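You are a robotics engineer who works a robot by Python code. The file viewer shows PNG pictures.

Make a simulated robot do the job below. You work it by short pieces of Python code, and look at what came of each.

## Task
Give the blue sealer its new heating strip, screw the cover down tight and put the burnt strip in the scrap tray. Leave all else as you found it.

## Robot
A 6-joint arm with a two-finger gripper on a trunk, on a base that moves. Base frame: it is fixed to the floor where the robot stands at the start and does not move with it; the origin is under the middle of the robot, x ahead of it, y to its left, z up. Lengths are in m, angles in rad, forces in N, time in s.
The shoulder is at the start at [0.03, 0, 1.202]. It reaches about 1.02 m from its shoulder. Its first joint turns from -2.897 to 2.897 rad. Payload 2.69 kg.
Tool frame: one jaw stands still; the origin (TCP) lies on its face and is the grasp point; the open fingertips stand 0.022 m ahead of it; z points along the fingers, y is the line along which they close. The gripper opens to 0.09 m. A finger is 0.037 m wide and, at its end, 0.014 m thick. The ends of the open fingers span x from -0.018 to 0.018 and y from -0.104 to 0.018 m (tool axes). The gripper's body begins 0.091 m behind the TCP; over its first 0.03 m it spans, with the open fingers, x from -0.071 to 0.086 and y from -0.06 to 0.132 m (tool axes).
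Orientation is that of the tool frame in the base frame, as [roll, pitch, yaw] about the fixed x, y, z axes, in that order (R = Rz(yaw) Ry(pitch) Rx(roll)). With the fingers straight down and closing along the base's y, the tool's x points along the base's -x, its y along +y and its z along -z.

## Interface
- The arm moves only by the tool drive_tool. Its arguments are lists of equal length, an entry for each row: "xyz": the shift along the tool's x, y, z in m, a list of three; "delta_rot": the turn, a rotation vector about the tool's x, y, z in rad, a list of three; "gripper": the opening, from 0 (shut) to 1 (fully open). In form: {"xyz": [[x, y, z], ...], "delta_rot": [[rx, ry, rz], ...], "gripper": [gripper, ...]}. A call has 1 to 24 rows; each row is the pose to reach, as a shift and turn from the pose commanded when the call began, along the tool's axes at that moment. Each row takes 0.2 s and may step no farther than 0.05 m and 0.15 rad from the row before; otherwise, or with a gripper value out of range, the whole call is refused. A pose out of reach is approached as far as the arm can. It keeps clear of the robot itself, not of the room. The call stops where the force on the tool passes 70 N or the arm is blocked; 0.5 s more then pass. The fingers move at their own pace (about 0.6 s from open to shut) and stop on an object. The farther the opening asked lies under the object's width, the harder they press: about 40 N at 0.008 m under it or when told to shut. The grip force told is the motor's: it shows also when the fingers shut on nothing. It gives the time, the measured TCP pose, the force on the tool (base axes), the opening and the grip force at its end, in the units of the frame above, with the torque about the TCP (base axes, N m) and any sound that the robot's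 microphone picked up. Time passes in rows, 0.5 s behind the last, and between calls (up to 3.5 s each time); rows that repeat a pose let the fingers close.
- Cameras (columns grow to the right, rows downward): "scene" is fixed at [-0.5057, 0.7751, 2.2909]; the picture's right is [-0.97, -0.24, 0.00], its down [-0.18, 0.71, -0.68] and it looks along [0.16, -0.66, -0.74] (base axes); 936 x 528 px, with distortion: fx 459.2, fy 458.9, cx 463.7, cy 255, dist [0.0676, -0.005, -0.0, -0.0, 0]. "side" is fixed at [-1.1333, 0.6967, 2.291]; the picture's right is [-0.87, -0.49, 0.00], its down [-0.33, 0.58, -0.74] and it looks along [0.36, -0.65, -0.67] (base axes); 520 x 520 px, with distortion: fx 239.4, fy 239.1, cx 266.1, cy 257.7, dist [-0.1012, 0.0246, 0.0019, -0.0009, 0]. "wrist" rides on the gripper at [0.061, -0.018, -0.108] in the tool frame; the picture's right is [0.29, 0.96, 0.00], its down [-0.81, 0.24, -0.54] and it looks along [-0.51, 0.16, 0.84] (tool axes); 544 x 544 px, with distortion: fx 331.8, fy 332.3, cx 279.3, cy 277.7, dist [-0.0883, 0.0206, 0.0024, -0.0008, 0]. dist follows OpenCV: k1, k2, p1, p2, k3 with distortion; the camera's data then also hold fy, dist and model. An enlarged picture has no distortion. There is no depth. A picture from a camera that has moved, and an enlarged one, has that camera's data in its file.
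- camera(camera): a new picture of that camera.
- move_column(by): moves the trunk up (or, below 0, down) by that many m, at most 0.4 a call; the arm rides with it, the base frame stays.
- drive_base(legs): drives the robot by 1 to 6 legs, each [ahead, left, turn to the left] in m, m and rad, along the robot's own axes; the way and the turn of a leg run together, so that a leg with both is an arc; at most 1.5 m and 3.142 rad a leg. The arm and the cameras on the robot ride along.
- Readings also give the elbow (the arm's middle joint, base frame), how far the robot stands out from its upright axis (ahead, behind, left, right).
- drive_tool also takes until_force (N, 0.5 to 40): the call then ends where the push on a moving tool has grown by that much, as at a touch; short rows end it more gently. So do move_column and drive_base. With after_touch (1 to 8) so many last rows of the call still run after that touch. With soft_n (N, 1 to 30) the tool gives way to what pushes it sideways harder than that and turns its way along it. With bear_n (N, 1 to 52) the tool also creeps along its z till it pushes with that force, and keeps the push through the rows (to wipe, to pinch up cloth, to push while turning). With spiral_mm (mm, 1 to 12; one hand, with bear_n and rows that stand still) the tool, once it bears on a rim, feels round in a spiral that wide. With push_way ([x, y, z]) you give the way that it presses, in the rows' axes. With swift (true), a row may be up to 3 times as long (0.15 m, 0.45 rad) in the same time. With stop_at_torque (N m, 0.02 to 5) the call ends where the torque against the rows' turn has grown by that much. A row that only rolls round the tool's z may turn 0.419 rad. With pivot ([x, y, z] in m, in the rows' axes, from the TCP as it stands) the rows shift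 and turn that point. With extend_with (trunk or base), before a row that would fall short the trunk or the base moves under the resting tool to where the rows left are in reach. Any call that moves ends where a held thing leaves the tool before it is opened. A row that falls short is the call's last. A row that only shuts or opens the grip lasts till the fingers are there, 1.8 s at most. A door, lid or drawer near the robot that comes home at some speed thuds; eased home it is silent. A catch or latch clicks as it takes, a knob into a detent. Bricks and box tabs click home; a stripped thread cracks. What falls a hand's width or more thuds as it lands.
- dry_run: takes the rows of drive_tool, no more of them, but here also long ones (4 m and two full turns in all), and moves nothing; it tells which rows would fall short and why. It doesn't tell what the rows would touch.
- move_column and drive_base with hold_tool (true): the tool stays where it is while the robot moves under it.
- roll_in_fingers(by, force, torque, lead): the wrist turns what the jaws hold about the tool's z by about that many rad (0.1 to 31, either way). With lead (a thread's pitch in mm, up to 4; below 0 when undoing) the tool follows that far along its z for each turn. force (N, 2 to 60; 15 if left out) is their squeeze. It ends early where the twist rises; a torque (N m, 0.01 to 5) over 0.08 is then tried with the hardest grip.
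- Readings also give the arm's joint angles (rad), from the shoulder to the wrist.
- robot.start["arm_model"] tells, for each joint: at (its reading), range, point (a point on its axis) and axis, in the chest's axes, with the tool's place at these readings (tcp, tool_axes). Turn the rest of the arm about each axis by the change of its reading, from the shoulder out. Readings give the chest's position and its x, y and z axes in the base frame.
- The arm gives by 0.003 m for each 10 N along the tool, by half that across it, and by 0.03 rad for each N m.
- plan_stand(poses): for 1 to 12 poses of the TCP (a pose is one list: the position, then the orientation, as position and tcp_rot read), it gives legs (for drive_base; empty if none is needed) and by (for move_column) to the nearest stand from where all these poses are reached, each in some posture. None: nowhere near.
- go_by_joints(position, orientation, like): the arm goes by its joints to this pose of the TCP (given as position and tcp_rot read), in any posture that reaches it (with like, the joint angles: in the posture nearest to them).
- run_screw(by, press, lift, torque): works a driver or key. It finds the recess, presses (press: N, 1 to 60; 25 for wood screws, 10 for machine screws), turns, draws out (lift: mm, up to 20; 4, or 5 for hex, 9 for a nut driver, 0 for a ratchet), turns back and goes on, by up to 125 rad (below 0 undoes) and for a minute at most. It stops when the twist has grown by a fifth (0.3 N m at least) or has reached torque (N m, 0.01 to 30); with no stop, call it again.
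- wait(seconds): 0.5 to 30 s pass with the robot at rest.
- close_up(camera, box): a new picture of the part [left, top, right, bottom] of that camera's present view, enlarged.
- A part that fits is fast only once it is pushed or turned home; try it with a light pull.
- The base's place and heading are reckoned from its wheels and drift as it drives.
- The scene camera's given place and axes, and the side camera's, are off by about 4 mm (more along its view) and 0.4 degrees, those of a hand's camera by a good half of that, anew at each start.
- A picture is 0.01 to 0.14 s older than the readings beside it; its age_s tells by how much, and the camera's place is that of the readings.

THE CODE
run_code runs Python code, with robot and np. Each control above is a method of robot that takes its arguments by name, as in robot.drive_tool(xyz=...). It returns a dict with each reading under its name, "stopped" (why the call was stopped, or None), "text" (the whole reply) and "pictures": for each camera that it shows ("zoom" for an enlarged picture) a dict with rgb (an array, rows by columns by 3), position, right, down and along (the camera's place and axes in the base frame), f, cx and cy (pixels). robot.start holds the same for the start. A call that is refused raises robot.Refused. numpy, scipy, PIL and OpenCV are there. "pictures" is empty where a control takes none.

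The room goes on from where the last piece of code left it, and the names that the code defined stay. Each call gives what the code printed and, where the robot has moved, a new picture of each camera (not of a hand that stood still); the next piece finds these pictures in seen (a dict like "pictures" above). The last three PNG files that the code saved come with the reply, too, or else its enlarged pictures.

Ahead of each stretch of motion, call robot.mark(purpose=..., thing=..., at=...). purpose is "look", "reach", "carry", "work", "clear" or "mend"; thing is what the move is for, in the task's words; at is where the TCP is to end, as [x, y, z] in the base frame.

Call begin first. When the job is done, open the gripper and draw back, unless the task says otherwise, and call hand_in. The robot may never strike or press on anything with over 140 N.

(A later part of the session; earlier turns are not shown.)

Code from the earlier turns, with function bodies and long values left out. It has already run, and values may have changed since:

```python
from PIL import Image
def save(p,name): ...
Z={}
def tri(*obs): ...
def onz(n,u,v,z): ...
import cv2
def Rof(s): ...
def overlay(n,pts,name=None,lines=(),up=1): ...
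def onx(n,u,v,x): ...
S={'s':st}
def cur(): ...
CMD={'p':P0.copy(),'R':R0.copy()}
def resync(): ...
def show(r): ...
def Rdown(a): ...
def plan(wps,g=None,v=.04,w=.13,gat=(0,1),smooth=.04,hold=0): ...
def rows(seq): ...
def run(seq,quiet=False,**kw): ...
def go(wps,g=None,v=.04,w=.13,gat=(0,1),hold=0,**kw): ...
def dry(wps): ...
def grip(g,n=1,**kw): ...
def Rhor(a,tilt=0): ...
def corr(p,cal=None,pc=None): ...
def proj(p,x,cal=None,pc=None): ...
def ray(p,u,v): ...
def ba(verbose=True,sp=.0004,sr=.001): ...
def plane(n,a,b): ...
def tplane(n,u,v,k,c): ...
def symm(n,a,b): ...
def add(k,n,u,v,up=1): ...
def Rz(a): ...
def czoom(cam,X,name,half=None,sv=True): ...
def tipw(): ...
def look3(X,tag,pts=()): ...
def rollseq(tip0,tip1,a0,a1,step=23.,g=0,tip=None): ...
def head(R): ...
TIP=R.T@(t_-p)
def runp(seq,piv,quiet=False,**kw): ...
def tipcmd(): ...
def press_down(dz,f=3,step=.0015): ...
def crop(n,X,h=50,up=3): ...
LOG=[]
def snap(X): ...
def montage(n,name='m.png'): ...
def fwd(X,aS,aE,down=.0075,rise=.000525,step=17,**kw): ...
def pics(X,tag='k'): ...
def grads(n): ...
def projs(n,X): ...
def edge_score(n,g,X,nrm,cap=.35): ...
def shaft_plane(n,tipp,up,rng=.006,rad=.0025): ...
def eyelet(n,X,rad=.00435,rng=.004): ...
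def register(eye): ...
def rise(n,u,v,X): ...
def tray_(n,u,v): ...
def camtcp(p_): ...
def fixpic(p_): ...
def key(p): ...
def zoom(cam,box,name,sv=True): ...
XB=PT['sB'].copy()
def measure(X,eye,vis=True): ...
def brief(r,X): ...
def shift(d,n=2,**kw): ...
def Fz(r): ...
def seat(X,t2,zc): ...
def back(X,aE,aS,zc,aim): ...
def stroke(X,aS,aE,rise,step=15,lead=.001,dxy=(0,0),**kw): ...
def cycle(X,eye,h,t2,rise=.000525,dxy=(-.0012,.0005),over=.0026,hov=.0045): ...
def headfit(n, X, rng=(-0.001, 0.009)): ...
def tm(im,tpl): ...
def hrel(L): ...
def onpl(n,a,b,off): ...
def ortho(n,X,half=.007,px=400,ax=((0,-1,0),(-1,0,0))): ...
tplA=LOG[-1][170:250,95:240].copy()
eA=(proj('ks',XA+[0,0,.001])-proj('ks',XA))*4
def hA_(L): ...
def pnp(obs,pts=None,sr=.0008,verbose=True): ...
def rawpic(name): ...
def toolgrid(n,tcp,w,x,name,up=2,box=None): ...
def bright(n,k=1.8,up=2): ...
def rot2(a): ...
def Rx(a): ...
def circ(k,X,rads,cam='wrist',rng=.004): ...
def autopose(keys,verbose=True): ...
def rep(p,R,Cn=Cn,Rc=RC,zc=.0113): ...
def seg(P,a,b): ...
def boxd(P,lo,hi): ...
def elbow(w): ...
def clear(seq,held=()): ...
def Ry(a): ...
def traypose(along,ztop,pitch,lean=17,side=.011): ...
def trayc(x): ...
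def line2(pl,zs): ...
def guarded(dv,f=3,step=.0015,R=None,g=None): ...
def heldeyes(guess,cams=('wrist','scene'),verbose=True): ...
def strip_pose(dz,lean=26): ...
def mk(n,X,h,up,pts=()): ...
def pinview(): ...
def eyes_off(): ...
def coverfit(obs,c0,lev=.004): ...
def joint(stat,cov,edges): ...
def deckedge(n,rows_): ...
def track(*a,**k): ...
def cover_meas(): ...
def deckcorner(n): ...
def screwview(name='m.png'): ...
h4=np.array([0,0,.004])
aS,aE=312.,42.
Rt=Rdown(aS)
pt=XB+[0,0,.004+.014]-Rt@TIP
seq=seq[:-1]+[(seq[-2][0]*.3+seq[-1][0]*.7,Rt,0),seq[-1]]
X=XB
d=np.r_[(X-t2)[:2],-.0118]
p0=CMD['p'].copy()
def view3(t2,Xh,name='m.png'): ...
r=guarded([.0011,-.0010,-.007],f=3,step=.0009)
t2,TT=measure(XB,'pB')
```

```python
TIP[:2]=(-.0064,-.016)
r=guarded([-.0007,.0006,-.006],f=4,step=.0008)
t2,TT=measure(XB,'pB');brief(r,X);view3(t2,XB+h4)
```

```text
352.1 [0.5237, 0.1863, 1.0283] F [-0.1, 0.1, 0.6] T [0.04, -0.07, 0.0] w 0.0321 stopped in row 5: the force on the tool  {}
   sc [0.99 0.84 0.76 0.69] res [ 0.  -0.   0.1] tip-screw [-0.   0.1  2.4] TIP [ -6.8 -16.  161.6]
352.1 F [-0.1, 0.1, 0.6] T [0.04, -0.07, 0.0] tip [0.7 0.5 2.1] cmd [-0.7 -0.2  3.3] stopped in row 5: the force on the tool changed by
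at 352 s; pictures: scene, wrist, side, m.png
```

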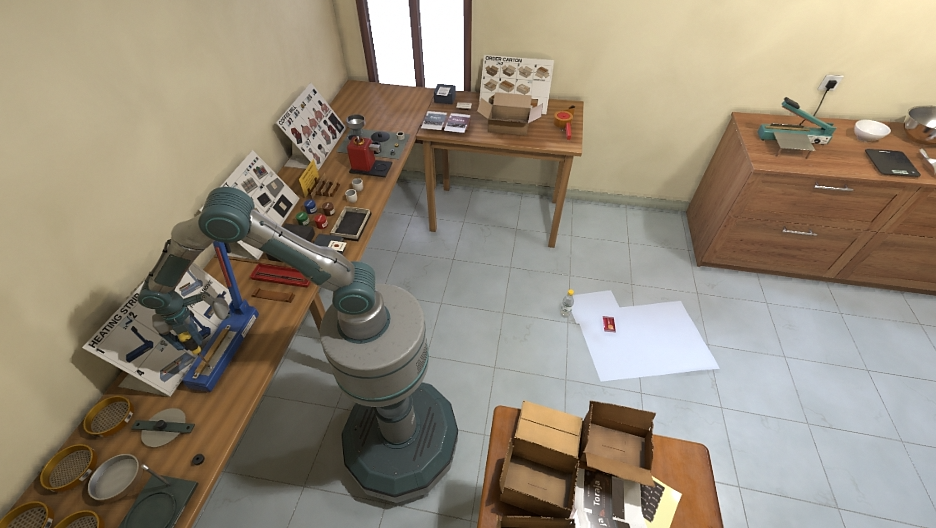

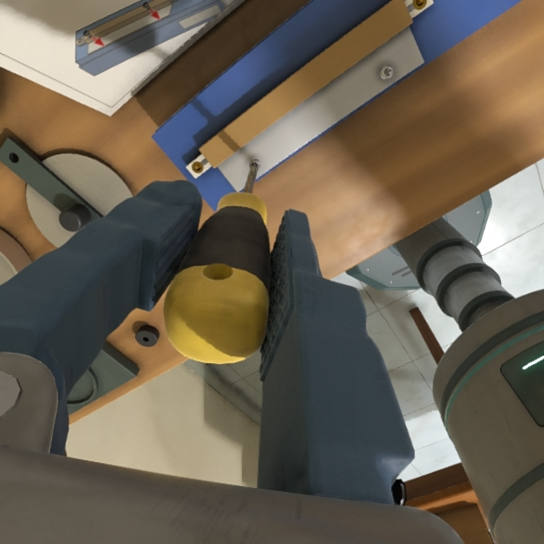

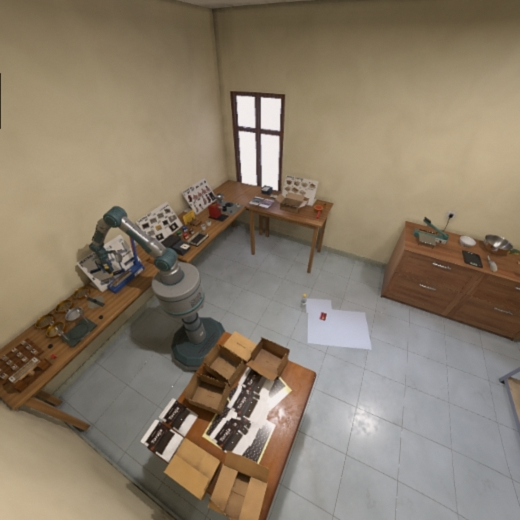

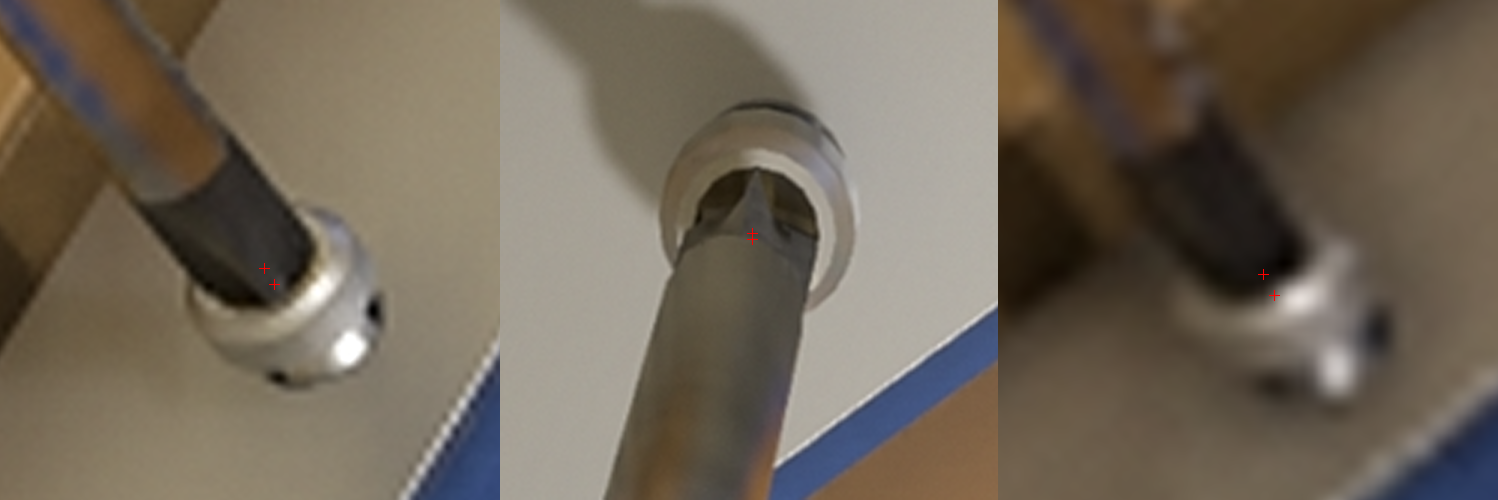

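```python
print(len(LOG));L=[LOG[i] for i in (4,5,6,7,8,9,10,11,-10,-9,-8,-7,-6,-5,-2,-1)]
Image.fromarray(np.vstack([np.hstack([l[:264] for l in L[i:i+4]]) for i in range(0,16,4)])).save('m.png')
print(tplA.shape,eA,'tplB' in globals())
```

```text
43
(80, 145, 3) [-4.882  -7.3047] False
at 352 s; pictures: m.png
```

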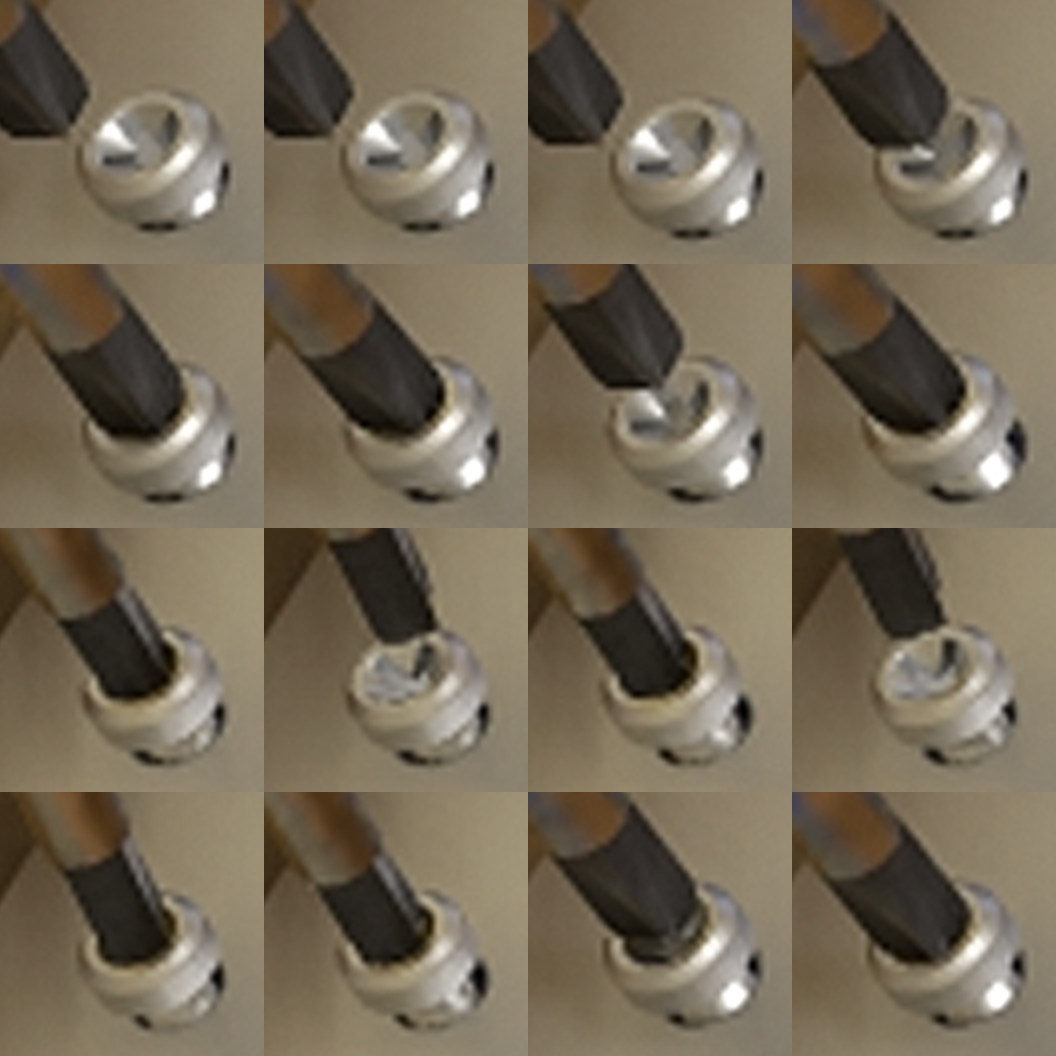

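```python
tplB=LOG[-1][150:222,85:240].copy();tplB0=(85,150)
eB=(proj('ks',XB+[0,0,.004])-proj('ks',XB+[0,0,.003]))*4
def hB_(L):
    l,m=tm(L[:264],tplB);d=np.array(l)-tplB0;return round(4+float(d@eB/(eB@eB)),2),round(float(d[0]*eB[1]-d[1]*eB[0])/float(np.linalg.norm(eB))/17.6,2),m
print([hB_(LOG[i]) for i in range(0,20)])
TIP[:2]=(-.0066,-.016)
p0=CMD['p'].copy();r=run([(p0+[0,0,-.001],Rt,0),(p0+[0,0,-.0018],Rt,0),(p0+[0,0,-.0018],Rt,0),(p0+[0,0,-.0018],Rt,0)],quiet=True);brief(r,X)
aim=tipcmd()[:2]
if 3<Fz(r)<11:
    r=stroke(X,aS,aE,-.0005,dxy=(.0008,-.0003),stop_at_torque=.2)
t2,TT=measure(XB,'pB');print(hB_(LOG[-1]));view3(t2,XB+h4)
```

```text
[(3.51, 0.05, 0.72), (4.09, -0.04, 0.88), (4.07, 0.04, 0.8), (4.07, 0.04, 0.8), (4.07, 0.04, 0.8), (4.07, 0.04, 0.8), (3.05, 0.02, 0.8), (3.05, 0.02, 0.86), (3.06, -0.06, 0.95), (3.53, -0.03, 0.98), (3.53, -0.03, 0.89), (4.27, 0.18, 0.95), (3.78, -0.05, 0.9), (3.86, 0.27, 0.96), (4.01, 0.28, 0.84), (4.27, 0.18, 0.95), (4.14, 0.09, 0.85), (3.84, 0.35, 0.96), (3.86, 0.27, 0.85), (3.77, 0.31, 0.97)]
353.0 F [-0.67, -0.75, 4.07] T [-0.04, 0.03, -0.03] tip [0.5 0.7 2.1] cmd [-0.8 -0.   1.5]  
357.2 F [0.5, 0.4, 4.7] T [-0.02, -0.01, -0.02] tip [0.6 0.7 0.8] cmd [-0.3 -0.6  1. ]  
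   sc [0.98 0.82 0.75 0.7 ] res [ 0.  -0.   0.3] tip-screw [ 0.1 -0.1  1.3] TIP [ -6.3 -15.6 161.6]
(3.53, -0.03, 0.96)
at 357 s; pictures: scene, wrist, side, m.png
```

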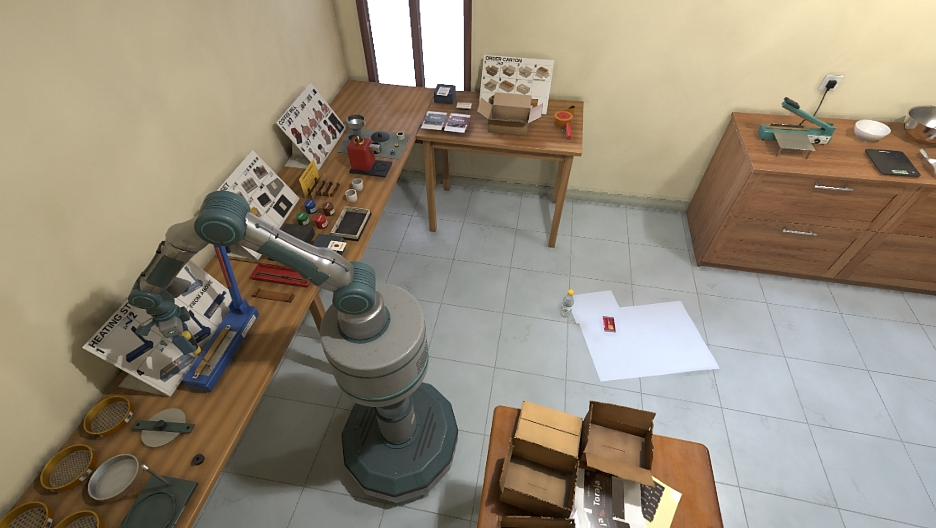

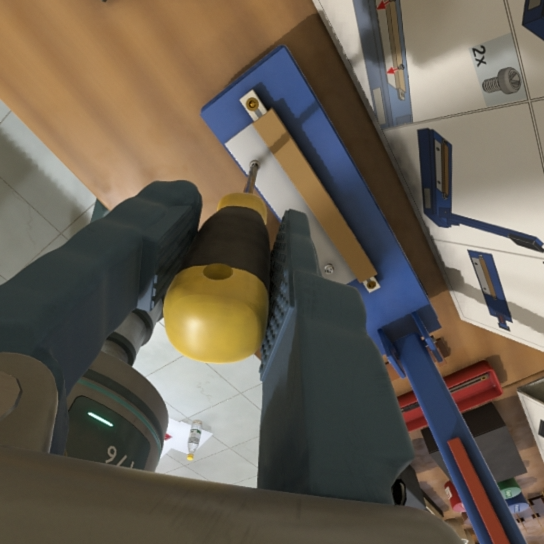

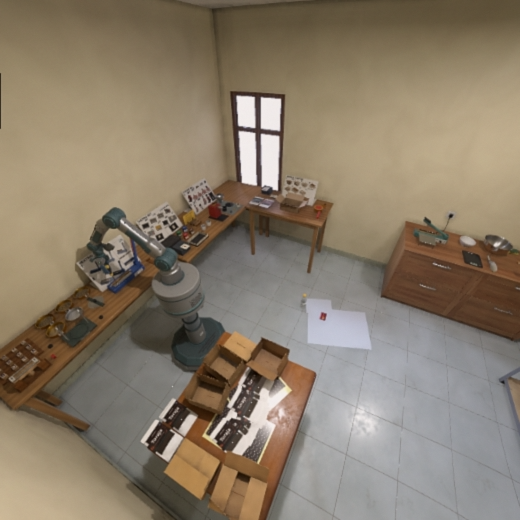

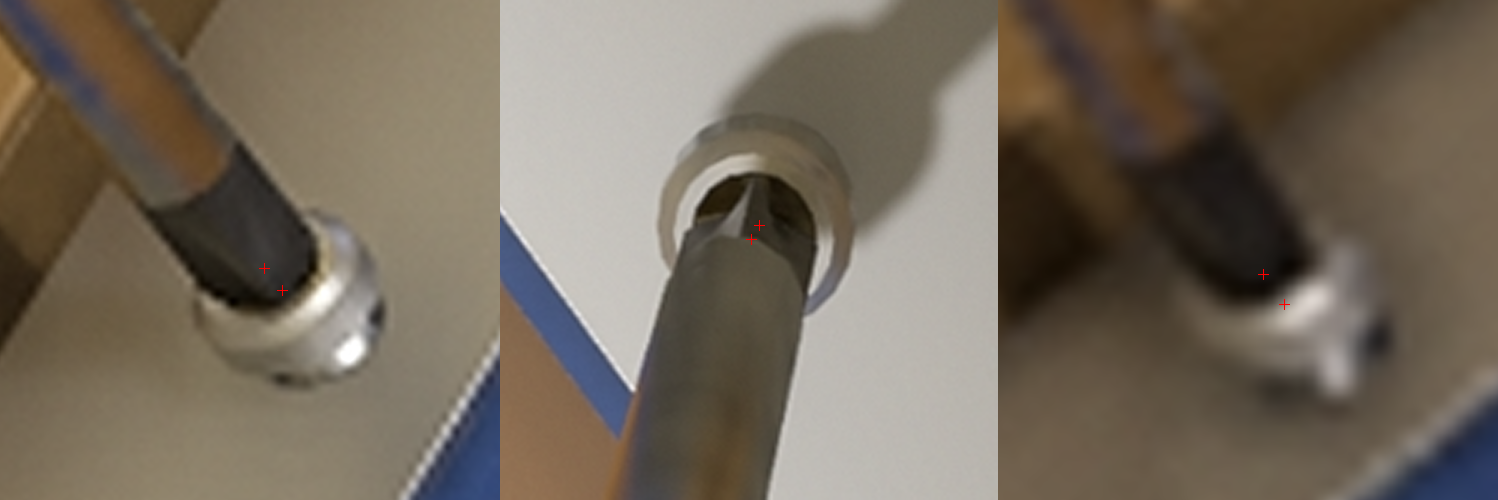

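```python
W=dict(h=.0035,aim=aim.copy())
def t_back(X,eye,hov=.004,a0=None):
    r=back(X,aE if a0 is None else a0,aS,W['h']+hov,W['aim']);t2,TT=measure(X,eye);W['t2']=t2;TIP[:2]=(TIP[:2]+TT[:2])/2
    return not r['stopped'] and np.linalg.norm((t2-X)[:2])<.003
def t_seat(X,eye,over=.0027,fmax=11):
    t2=W['t2'];r=seat(X,X+(t2-X)*.8,W['h']-over);t2,TT=measure(X,eye);W['aim']=tipcmd()[:2];W['t2']=t2
    return 2<Fz(r)<fmax and np.linalg.norm((t2-X)[:2])<.0008 and t2[2]-X[2]-W['h']<-.001
def t_stroke(X,eye,hf,dxy=(.0008,-.0003),tq=.2):
    r=stroke(X,aS,aE,-.000525,dxy=dxy,stop_at_torque=tq);t2,TT=measure(X,eye);TIP[:2]=(TIP[:2]+TT[:2])/2;W['t2']=t2
    hh=hf(LOG[-1]);W['h']-=.000525;print('== h',hh,'expected',round(W['h']*1000,2))
    return not r['stopped'] and abs(hh[0]-W['h']*1000)<.35 and Fz(r)>1
for i in range(2):
    ok=t_back(X,'pB') and t_seat(X,'pB') and t_stroke(X,'pB',hB_)
    if not ok: break
print(ok);montage(8)
```

```text
360.8 F [0.2, -0.7, -1.9] T [-0.01, -0.02, 0.0] tip [-1.   1.2  5.6] cmd [-0.8 -0.   7.5]  
   sc [0.99 0.75 0.76 0.73] res [ 0.   0.  -0.1] tip-screw [-2.1 -0.2  6.2] TIP [ -7.  -15.6 161.6]
362.2 F [-0.56, 0.09, 4.38] T [0.1, 0.08, 0.03] tip [ 0.3 -1.1  0.1] cmd [0.6 0.2 0.8]  
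   sc [0.99 0.84 0.75 0.69] res [-0.  -0.1  0.3] tip-screw [ 0.3 -0.1  0.9] TIP [ -6.4 -15.7 161.6]
366.4 F [-2.4, -0.7, 4.1] T [-0.02, 0.23, 0.04] tip [0.5 0.2 0.5] cmd [ 1.1 -0.4  0.3]  
   sc [0.98 0.83 0.77 0.68] res [ 0.  -0.   0.3] tip-screw [ 0.5 -0.2  0.5] TIP [ -6.  -15.2 161.6]
== h (3.06, -0.06, 0.91) expected 2.98
370.5 F [0.1, -0.4, 0.4] T [0.0, 0.04, 0.05] tip [ 2.  -0.1  6.6] cmd [0.6 0.2 7. ]  
   sc [0.99 0.84 0.75 0.74] res [ 0.   0.1 -0.3] tip-screw [-0.1  0.2  7. ] TIP [ -8.1 -15.1 161.6]
371.7 F [-0.56, 0.41, 3.43] T [0.11, 0.07, 0.03] tip [ 1.4  0.2 -0.1] cmd [-0.1  0.6  0.3]  
   sc [0.99 0.84 0.76 0.69] res [-0.  -0.   0.1] tip-screw [ 0.1 -0.1  0.3] TIP [ -6.5 -15.3 161.6]
376.1 F [0.5, -0.6, 3.7] T [0.03, 0.13, 0.02] tip [ 0.4 -1.   0.9] cmd [ 0.4 -0.  -0.2]  
   sc [0.98 0.84 0.75 0.68] res [ 0.  -0.   0.1] tip-screw [ 0.4 -0.2  0.7] TIP [ -6.4 -15.2 161.6]
== h (2.42, -0.02, 0.85) expected 2.45
True
at 376 s; pictures: scene, wrist, side, m.png
```

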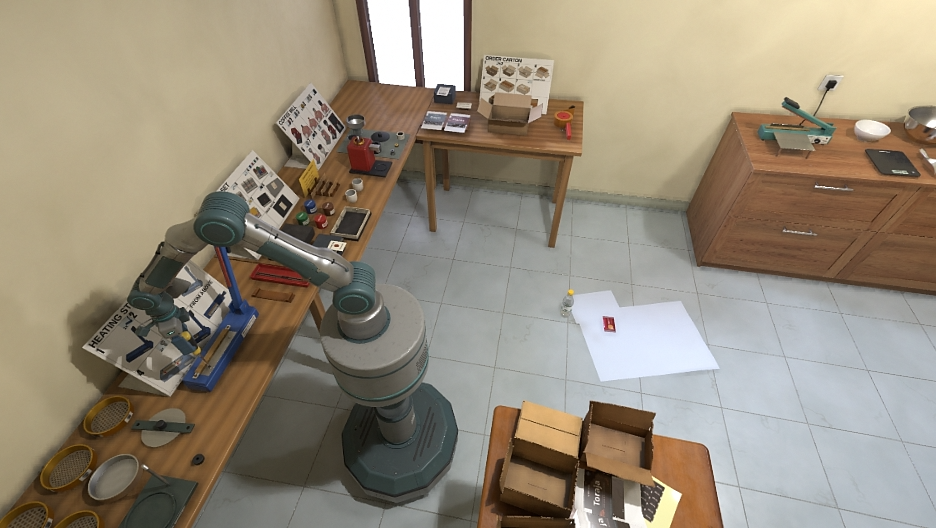

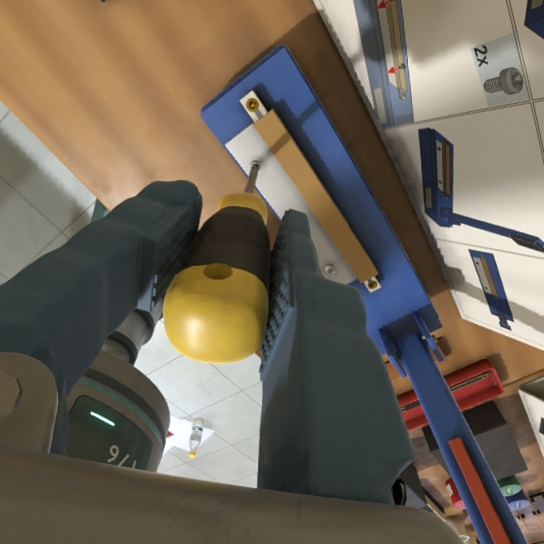

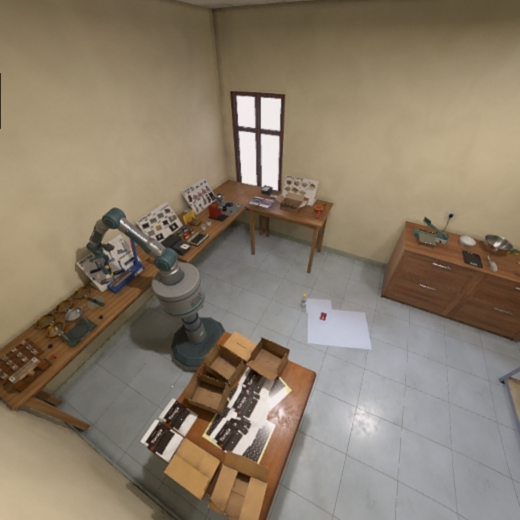

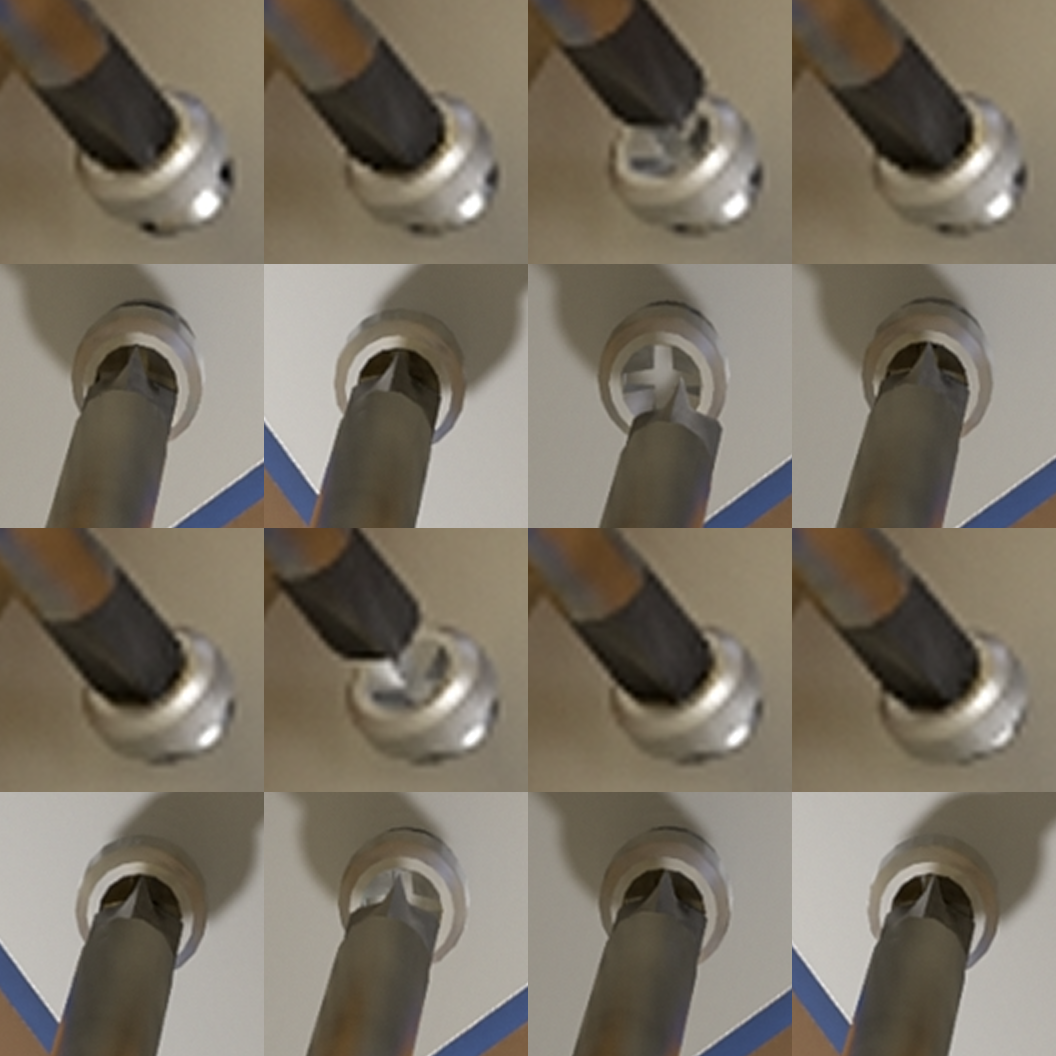

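```python
for i in range(3):
    ok=t_back(X,'pB') and t_seat(X,'pB',over=.003) and t_stroke(X,'pB',hB_,dxy=(.0003,-.0003))
    if not ok: break
print(ok);montage(8)
```

```text
379.7 F [0.8, -0.3, -1.0] T [-0.01, 0.02, 0.01] tip [-2.3  1.   3. ] cmd [-0.1  0.6  6.4]  
   sc [0.99 0.8  0.76 0.71] res [ 0.   0.1 -0.3] tip-screw [-1.8  1.4  3.9] TIP [ -8.  -15.  161.6]
381.2 F [-0.53, 0.59, 2.92] T [0.06, 0.1, -0.02] tip [ 0.4 -0.1 -0.2] cmd [ 0.9 -0.3 -0.5]  
   sc [0.99 0.84 0.75 0.69] res [ 0.  0. -0.] tip-screw [-0.3  0.2  0.1] TIP [ -7.3 -14.8 161.6]
385.4 F [-1.8, -0.4, 4.5] T [0.12, 0.29, 0.01] tip [-1.1 -0.2 -0.2] cmd [ 0.9 -0.8 -1.1]  
   sc [0.98 0.84 0.75 0.68] res [0.  0.  0.1] tip-screw [ 0.4 -0.1 -0.8] TIP [ -6.7 -14.6 161.6]
== h (1.73, -0.1, 0.81) expected 1.93
388.9 F [0.1, -0.4, -1.1] T [-0.01, -0.02, -0.01] tip [ 2.  -1.2  4.7] cmd [ 0.9 -0.3  5.9]  
   sc [0.99 0.86 0.76 0.72] res [ 0.   0.1 -0.3] tip-screw [ 0.6 -0.6  5. ] TIP [ -8.1 -14.6 161.6]
390.2 F [-0.08, 0.21, 3.65] T [0.12, -0.04, -0.03] tip [-0.2 -0.1 -1.6] cmd [-0.   0.6 -1.1]  
   sc [0.99 0.84 0.77 0.68] res [-0.  -0.1  0.2] tip-screw [ 0.7 -0.4 -1.5] TIP [ -6.1 -14.7 161.6]
394.4 F [0.0, 0.1, 3.5] T [-0.02, -0.01, 0.0] tip [ 0.5  0.  -1.6] cmd [-0.  -0.  -1.6]  
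   sc [0.98 0.84 0.75 0.67] res [-0.   0.  -0.1] tip-screw [ 0.3 -0.1 -1.1] TIP [ -7.1 -14.7 161.6]
== h (1.17, -0.09, 0.81) expected 1.4
398.2 F [-0.3, -0.8, -0.3] T [0.0, 0.02, -0.03] tip [ 0.9 -0.5  3. ] cmd [-0.   0.6  5.4]  
   sc [0.99 0.82 0.76 0.72] res [0. 0. 0.] tip-screw [-1.1  0.5  4.1] TIP [ -8.4 -14.4 161.6]
399.7 F [-0.59, -0.8, 4.22] T [-0.08, 0.04, 0.02] tip [ 0.4  0.1 -1.3] cmd [ 0.4  0.5 -1.6]  
   sc [0.99 0.86 0.75 0.67] res [-0.  -0.   0.1] tip-screw [ 0.3 -0.1 -1.6] TIP [ -7.4 -14.6 161.6]
403.9 F [-0.3, -0.6, 4.1] T [-0.04, 0.19, 0.01] tip [-0.1 -1.  -1.8] cmd [ 0.4 -0.1 -2.1]  
   sc [0.98 0.84 0.75 0.67] res [ 0.  -0.   0.2] tip-screw [ 0.3 -0.2 -1.6] TIP [ -7.1 -14.4 161.6]
== h (0.53, -0.05, 0.83) expected 0.88
True
at 404 s; pictures: scene, wrist, side, m.png
```

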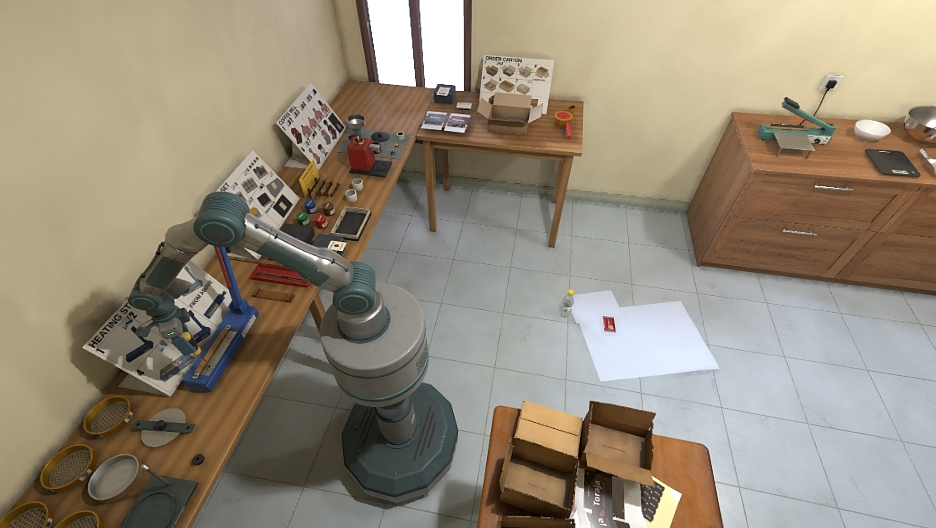

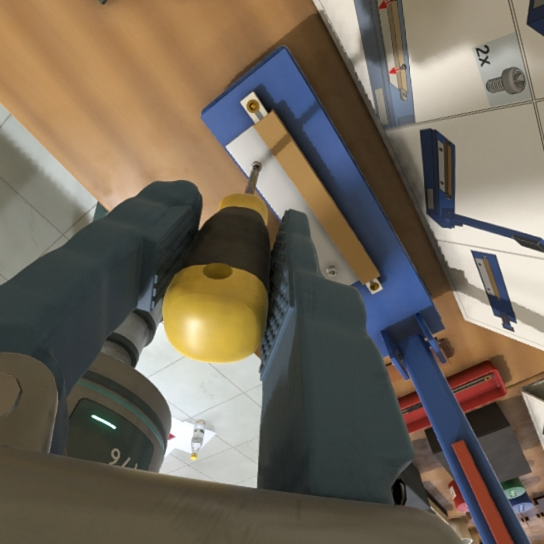

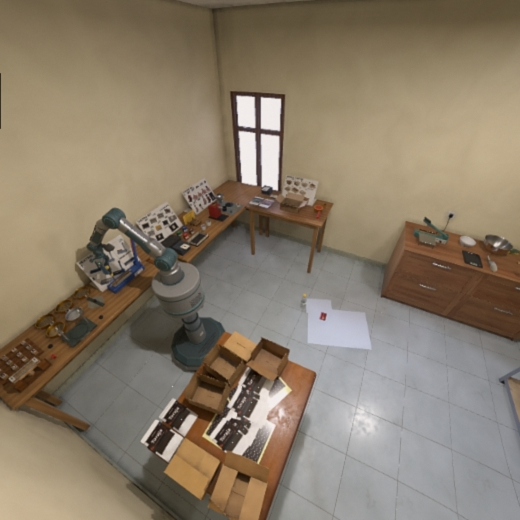

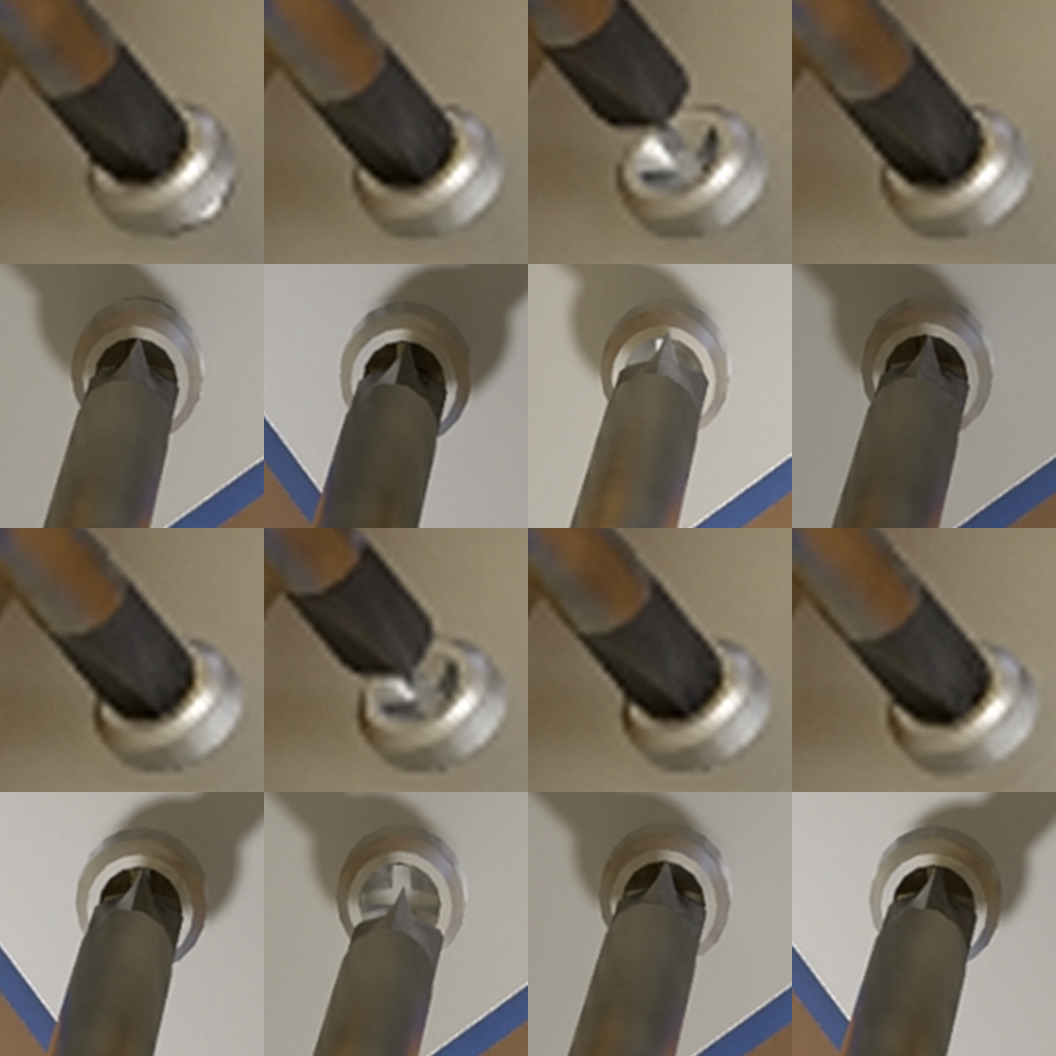

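```python
out=[]
for n in ['s1','s2','s3','s4','s5','s6','t1sc','t2sc','t3sc','t4sc','t5sc','u1s','ks']:
    if Z[n]['cam']!='scene': continue
    u,v=proj(n,XB);H_,W_=Z[n]['rgb'].shape[:2]
    if 10<u<W_-10 and 10<v<H_-10:
        im=ortho(n,XB,px=300);cv2.drawMarker(im,(150,150),(255,0,0),cv2.MARKER_CROSS,10,1);cv2.circle(im,(150,150),75,(255,0,0),1);cv2.putText(im,n,(5,20),0,.7,(255,255,255),2);out.append(im)
out+= [np.zeros_like(out[0])]*((-len(out))%4)
Image.fromarray(np.vstack([np.hstack(out[i:i+4]) for i in range(0,len(out),4)])).save('m.png')
```

```text
at 404 s; pictures: m.png
```

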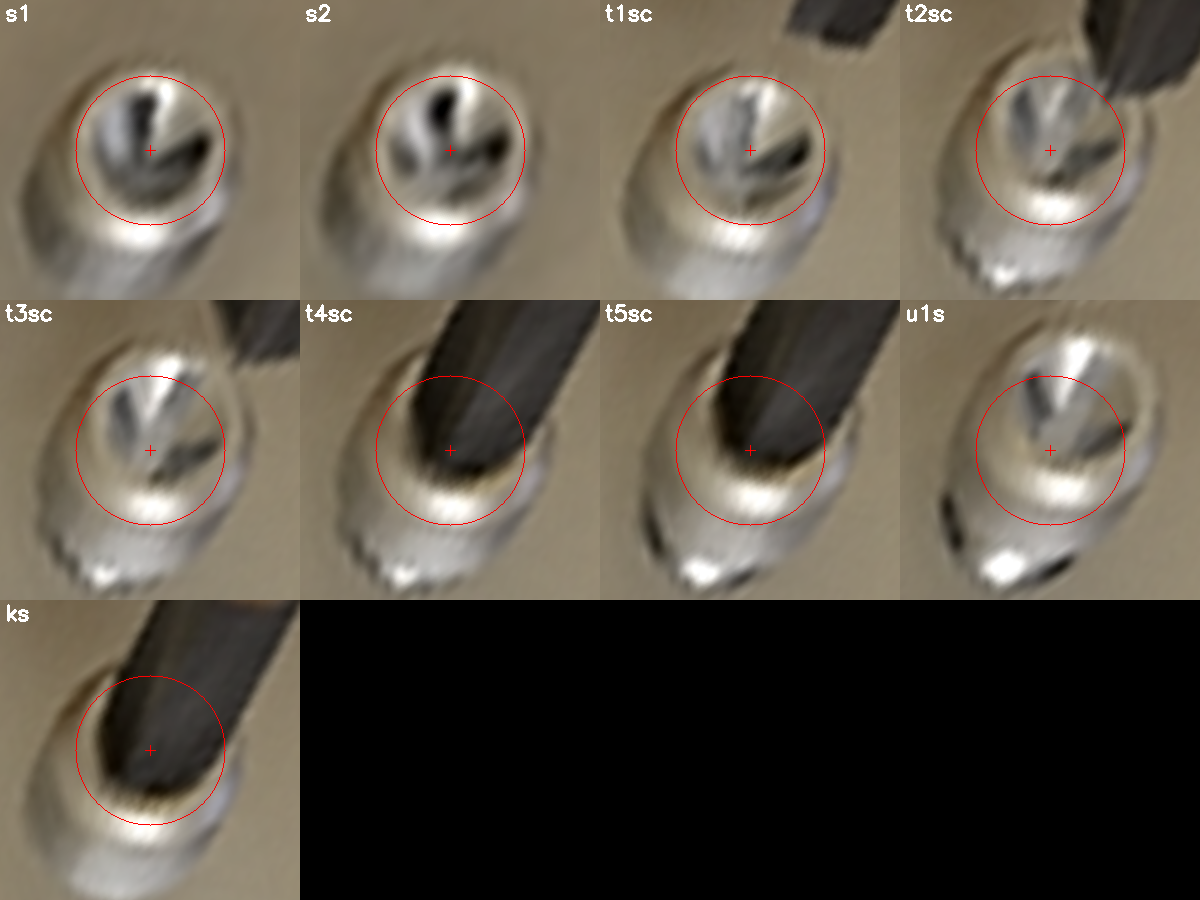

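```python
W['h']=.0006
def heading(): R=cur()[1];return np.degrees(np.arctan2(R[1,0],R[0,0]))%360
def tstroke(X,angs,a0,tq,dxy=(0,0),pitch=.0008,lead=.001):
    T0=tipcmd();seq=[]
    for i,a in enumerate(angs):
        R=Rdown(a);s=(a0-a)/270;sp=abs((angs[i-1] if i else a0)-a)/15
        seq.append((T0+[dxy[0]*s,dxy[1]*s,-pitch*(a0-a)/360]-R@TIP-R[:,0]*lead*sp,R,0))
    r=robot.drive_tool(**rows(seq),swift=True,stop_at_torque=tq);S['s']=r
    if r['stopped']:
        a=heading();R=Rdown(a);s=(a0-a)/270;CMD['p'],CMD['R']=T0+[dxy[0]*s,dxy[1]*s,-pitch*(a0-a)/360]-R@TIP,R;print(r['text'][:700])
    else: CMD['p'],CMD['R']=seq[-1][0].copy(),seq[-1][1].copy()
    brief(r,X);print('heading',heading());return r
ok=t_back(X,'pB') and t_seat(X,'pB',over=.0051,fmax=16)
print(ok)
if ok:
    st_=np.array([8]+[15]*11+[13,11,10,9,8,8,7,7,6,6,6,6]);print(st_.sum(),len(st_))
    r=tstroke(X,list(aS-np.cumsum(st_)),aS,.25,dxy=(.0003,-.0003))
    t2,TT=measure(X,'pB');print(hB_(LOG[-1]))
montage(3)
```

```text
407.5 F [0.6, 0.6, -1.1] T [-0.03, 0.03, 0.0] tip [0.7 0.1 2.2] cmd [0.4 0.5 4.6]  
   sc [0.99 0.84 0.76 0.72] res [ 0.  -0.   0.1] tip-screw [-0.5  0.5  3.2] TIP [ -7.8 -14.2 161.6]
408.8 F [-1.56, -0.24, 7.95] T [0.11, 0.16, 0.03] tip [ 0.4  1.1 -1.8] cmd [ 0.6  0.1 -4.5]  
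   sc [0.99 0.86 0.77 0.68] res [ 0.   0.  -0.1] tip-screw [ 0.   0.  -1.6] TIP [ -7.8 -14.3 161.6]
True
270 24
clock: 412.9
position: [0.5459, 0.2103, 1.0232]
tcp_rot: [-3.135, 0.01, 1.744]
ft_force: [-0.9, -1.0, -1.3]
torque: [-0.03, 0.02, 0.01]
gripper_width: 0.0321
grip_force: 39.9
joint angles: [-0.391, 0.621, 0.0, 1.759, -0.012, 0.764, 1.798]
elbow: [0.277, 0.1006, 1.5082]
joints allow a turn about the tool's z of: [1.222, -4.712]
trunk travel left (down, up): [-0.27, 0.27]
robot x, y, heading: [-0.0035, 0.0012, -0.006]
stands out: [0.696, 0.27, 0.294, 0.27]
chest position: [0.0039, 0.002, 1.2004]
chest axes: [[1.0, -0.0001, -0.0032], [0.0, 1.0, -0.0012], [0.0032, 0.0012, 1.0]]
stopped in row 17: the torque grew by the amount asked; the commanded pose is now the measured one
412.9 F [-0.9, -1.0, -1.3] T [-0.03, 0.02, 0.01] tip [ 0.3 -1.8 -2.8] cmd [ 0.8 -0.2 -5. ] stopped in row 17: the torque grew by the amount a 
heading 99.92383947081557
   sc [0.99 0.93 0.66 0.68] res [-0.   0.1 -0.3] tip-screw [ 0.2  0.1 -2.6] TIP [ -5.4 -13.5 161.6]
(0.17, -0.19, 0.8)
at 413 s; pictures: scene, wrist, side, m.png
```

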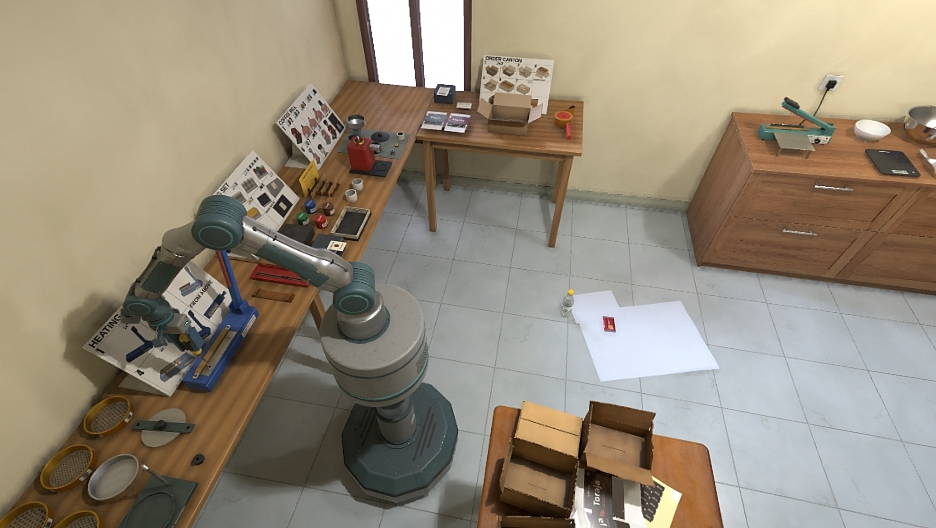

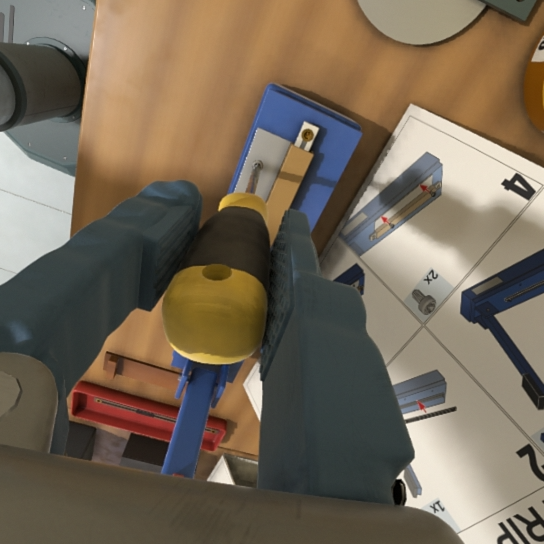

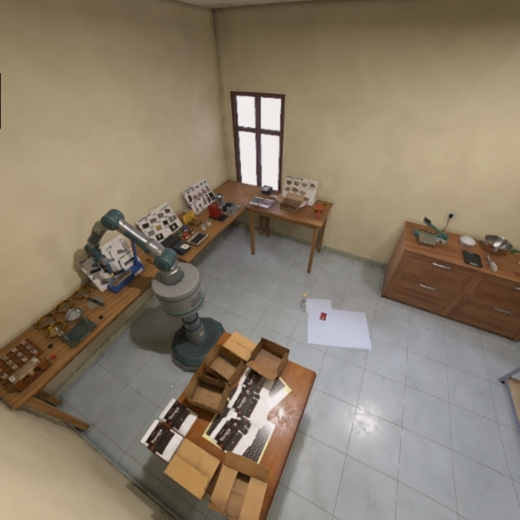

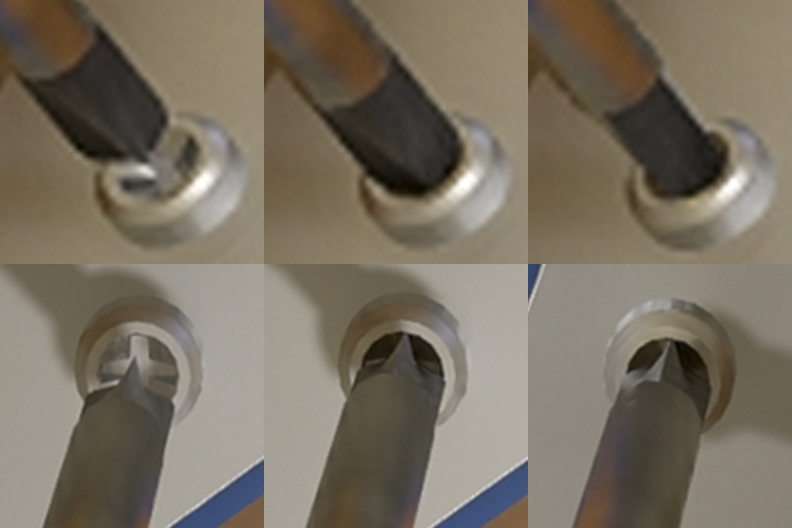

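```python
print('tight ref',hB_(crop('t1sc',XB+[0,0,.005],33,4)))
resync();TIP[:2]=(TIP[:2]+TT[:2])/2
def snug(X,da,dz=0,n=5,tq=.6):
    T0=tipcmd();R0=CMD['R'].copy();seq=[]
    if dz: seq+=[(T0-[0,0,dz*s]-R0@TIP,R0,0) for s in (.5,1)]
    for i in range(n):
        R=R0@Rz(da*(i+1)/n);seq.append((T0-[0,0,dz]-R@TIP,R,0))
    r=robot.drive_tool(**rows(seq),stop_at_torque=tq);S['s']=r
    if r['stopped']: resync()
    else: CMD['p'],CMD['R']=seq[-1][0].copy(),seq[-1][1].copy()
    brief(r,X);p,R=cur();F=np.array(r['ft_force'])
    print('heading',round(heading(),1),'axial torque',(np.array(r['torque'])-np.cross(R@TIP,F))[2].round(3),r['stopped']);return r
r=snug(X,10,dz=.004,tq=.55)
t2,TT=measure(X,'pB');print(hB_(LOG[-1]));montage(2)
```

```text
tight ref (-4.33, 1.47, 0.67)
415.2 F [-0.9, -0.3, 8.8] T [-0.06, 0.15, 0.33] tip [ 0.4 -1.2 -1.3] cmd [ 0.5 -0.6 -6.9]  
heading 90.5 axial torque 0.333 None
   sc [0.99 0.93 0.68 0.67] res [ 0.  -0.   0.1] tip-screw [ 0.2 -0.1 -1.1] TIP [ -5.6 -13.4 161.6]
(0.08, -0.16, 0.81)
at 415 s; pictures: scene, wrist, side, m.png
```

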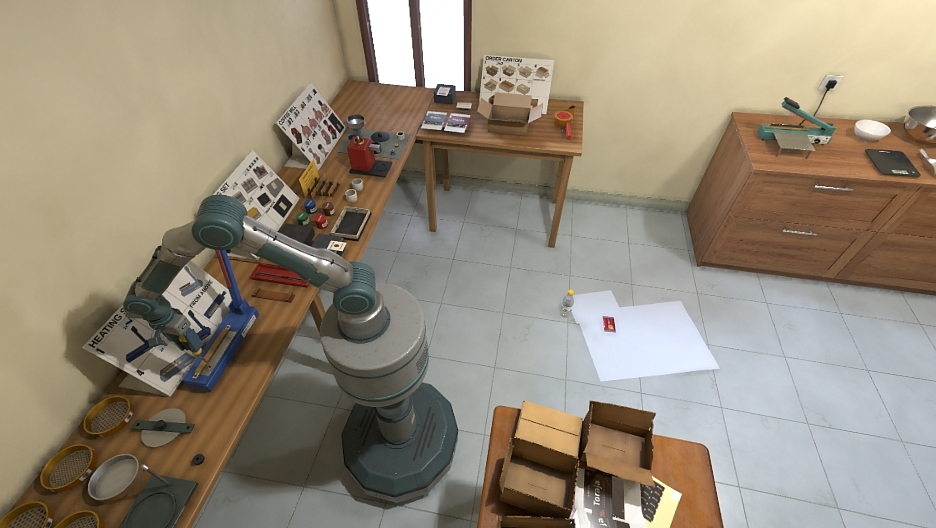

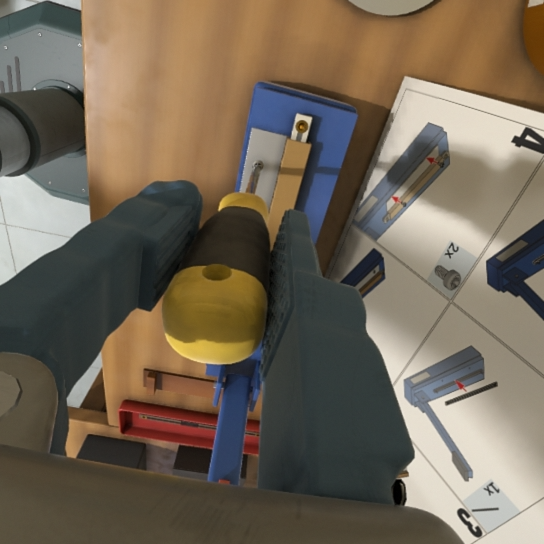

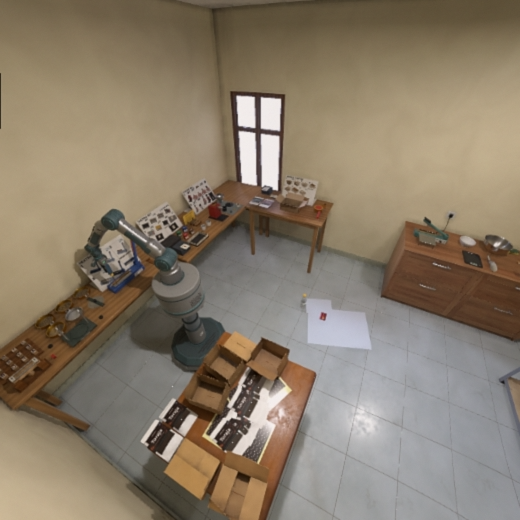

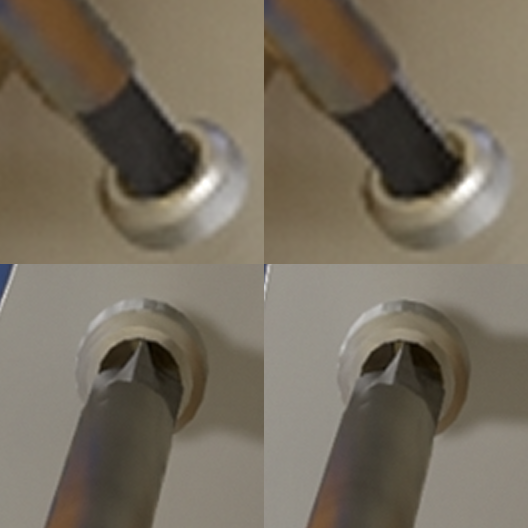

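```python
r=snug(X,10,dz=.002,tq=.3)
t2,TT=measure(X,'pB');print(hB_(LOG[-1]));montage(3)
```

```text
417.1 F [-0.9, 0.2, 13.6] T [0.01, 0.28, 0.46] tip [-0.1 -1.4 -1.8] cmd [ 0.5 -0.6 -8.9]  
heading 80.5 axial torque 0.468 None
   sc [0.99 0.95 0.74 0.69] res [ 0.  0. -0.] tip-screw [ 0.2 -0.1 -1.6] TIP [ -5.5 -13.4 161.6]
(0.08, -0.16, 0.81)
at 417 s; pictures: scene, wrist, side, m.png
```

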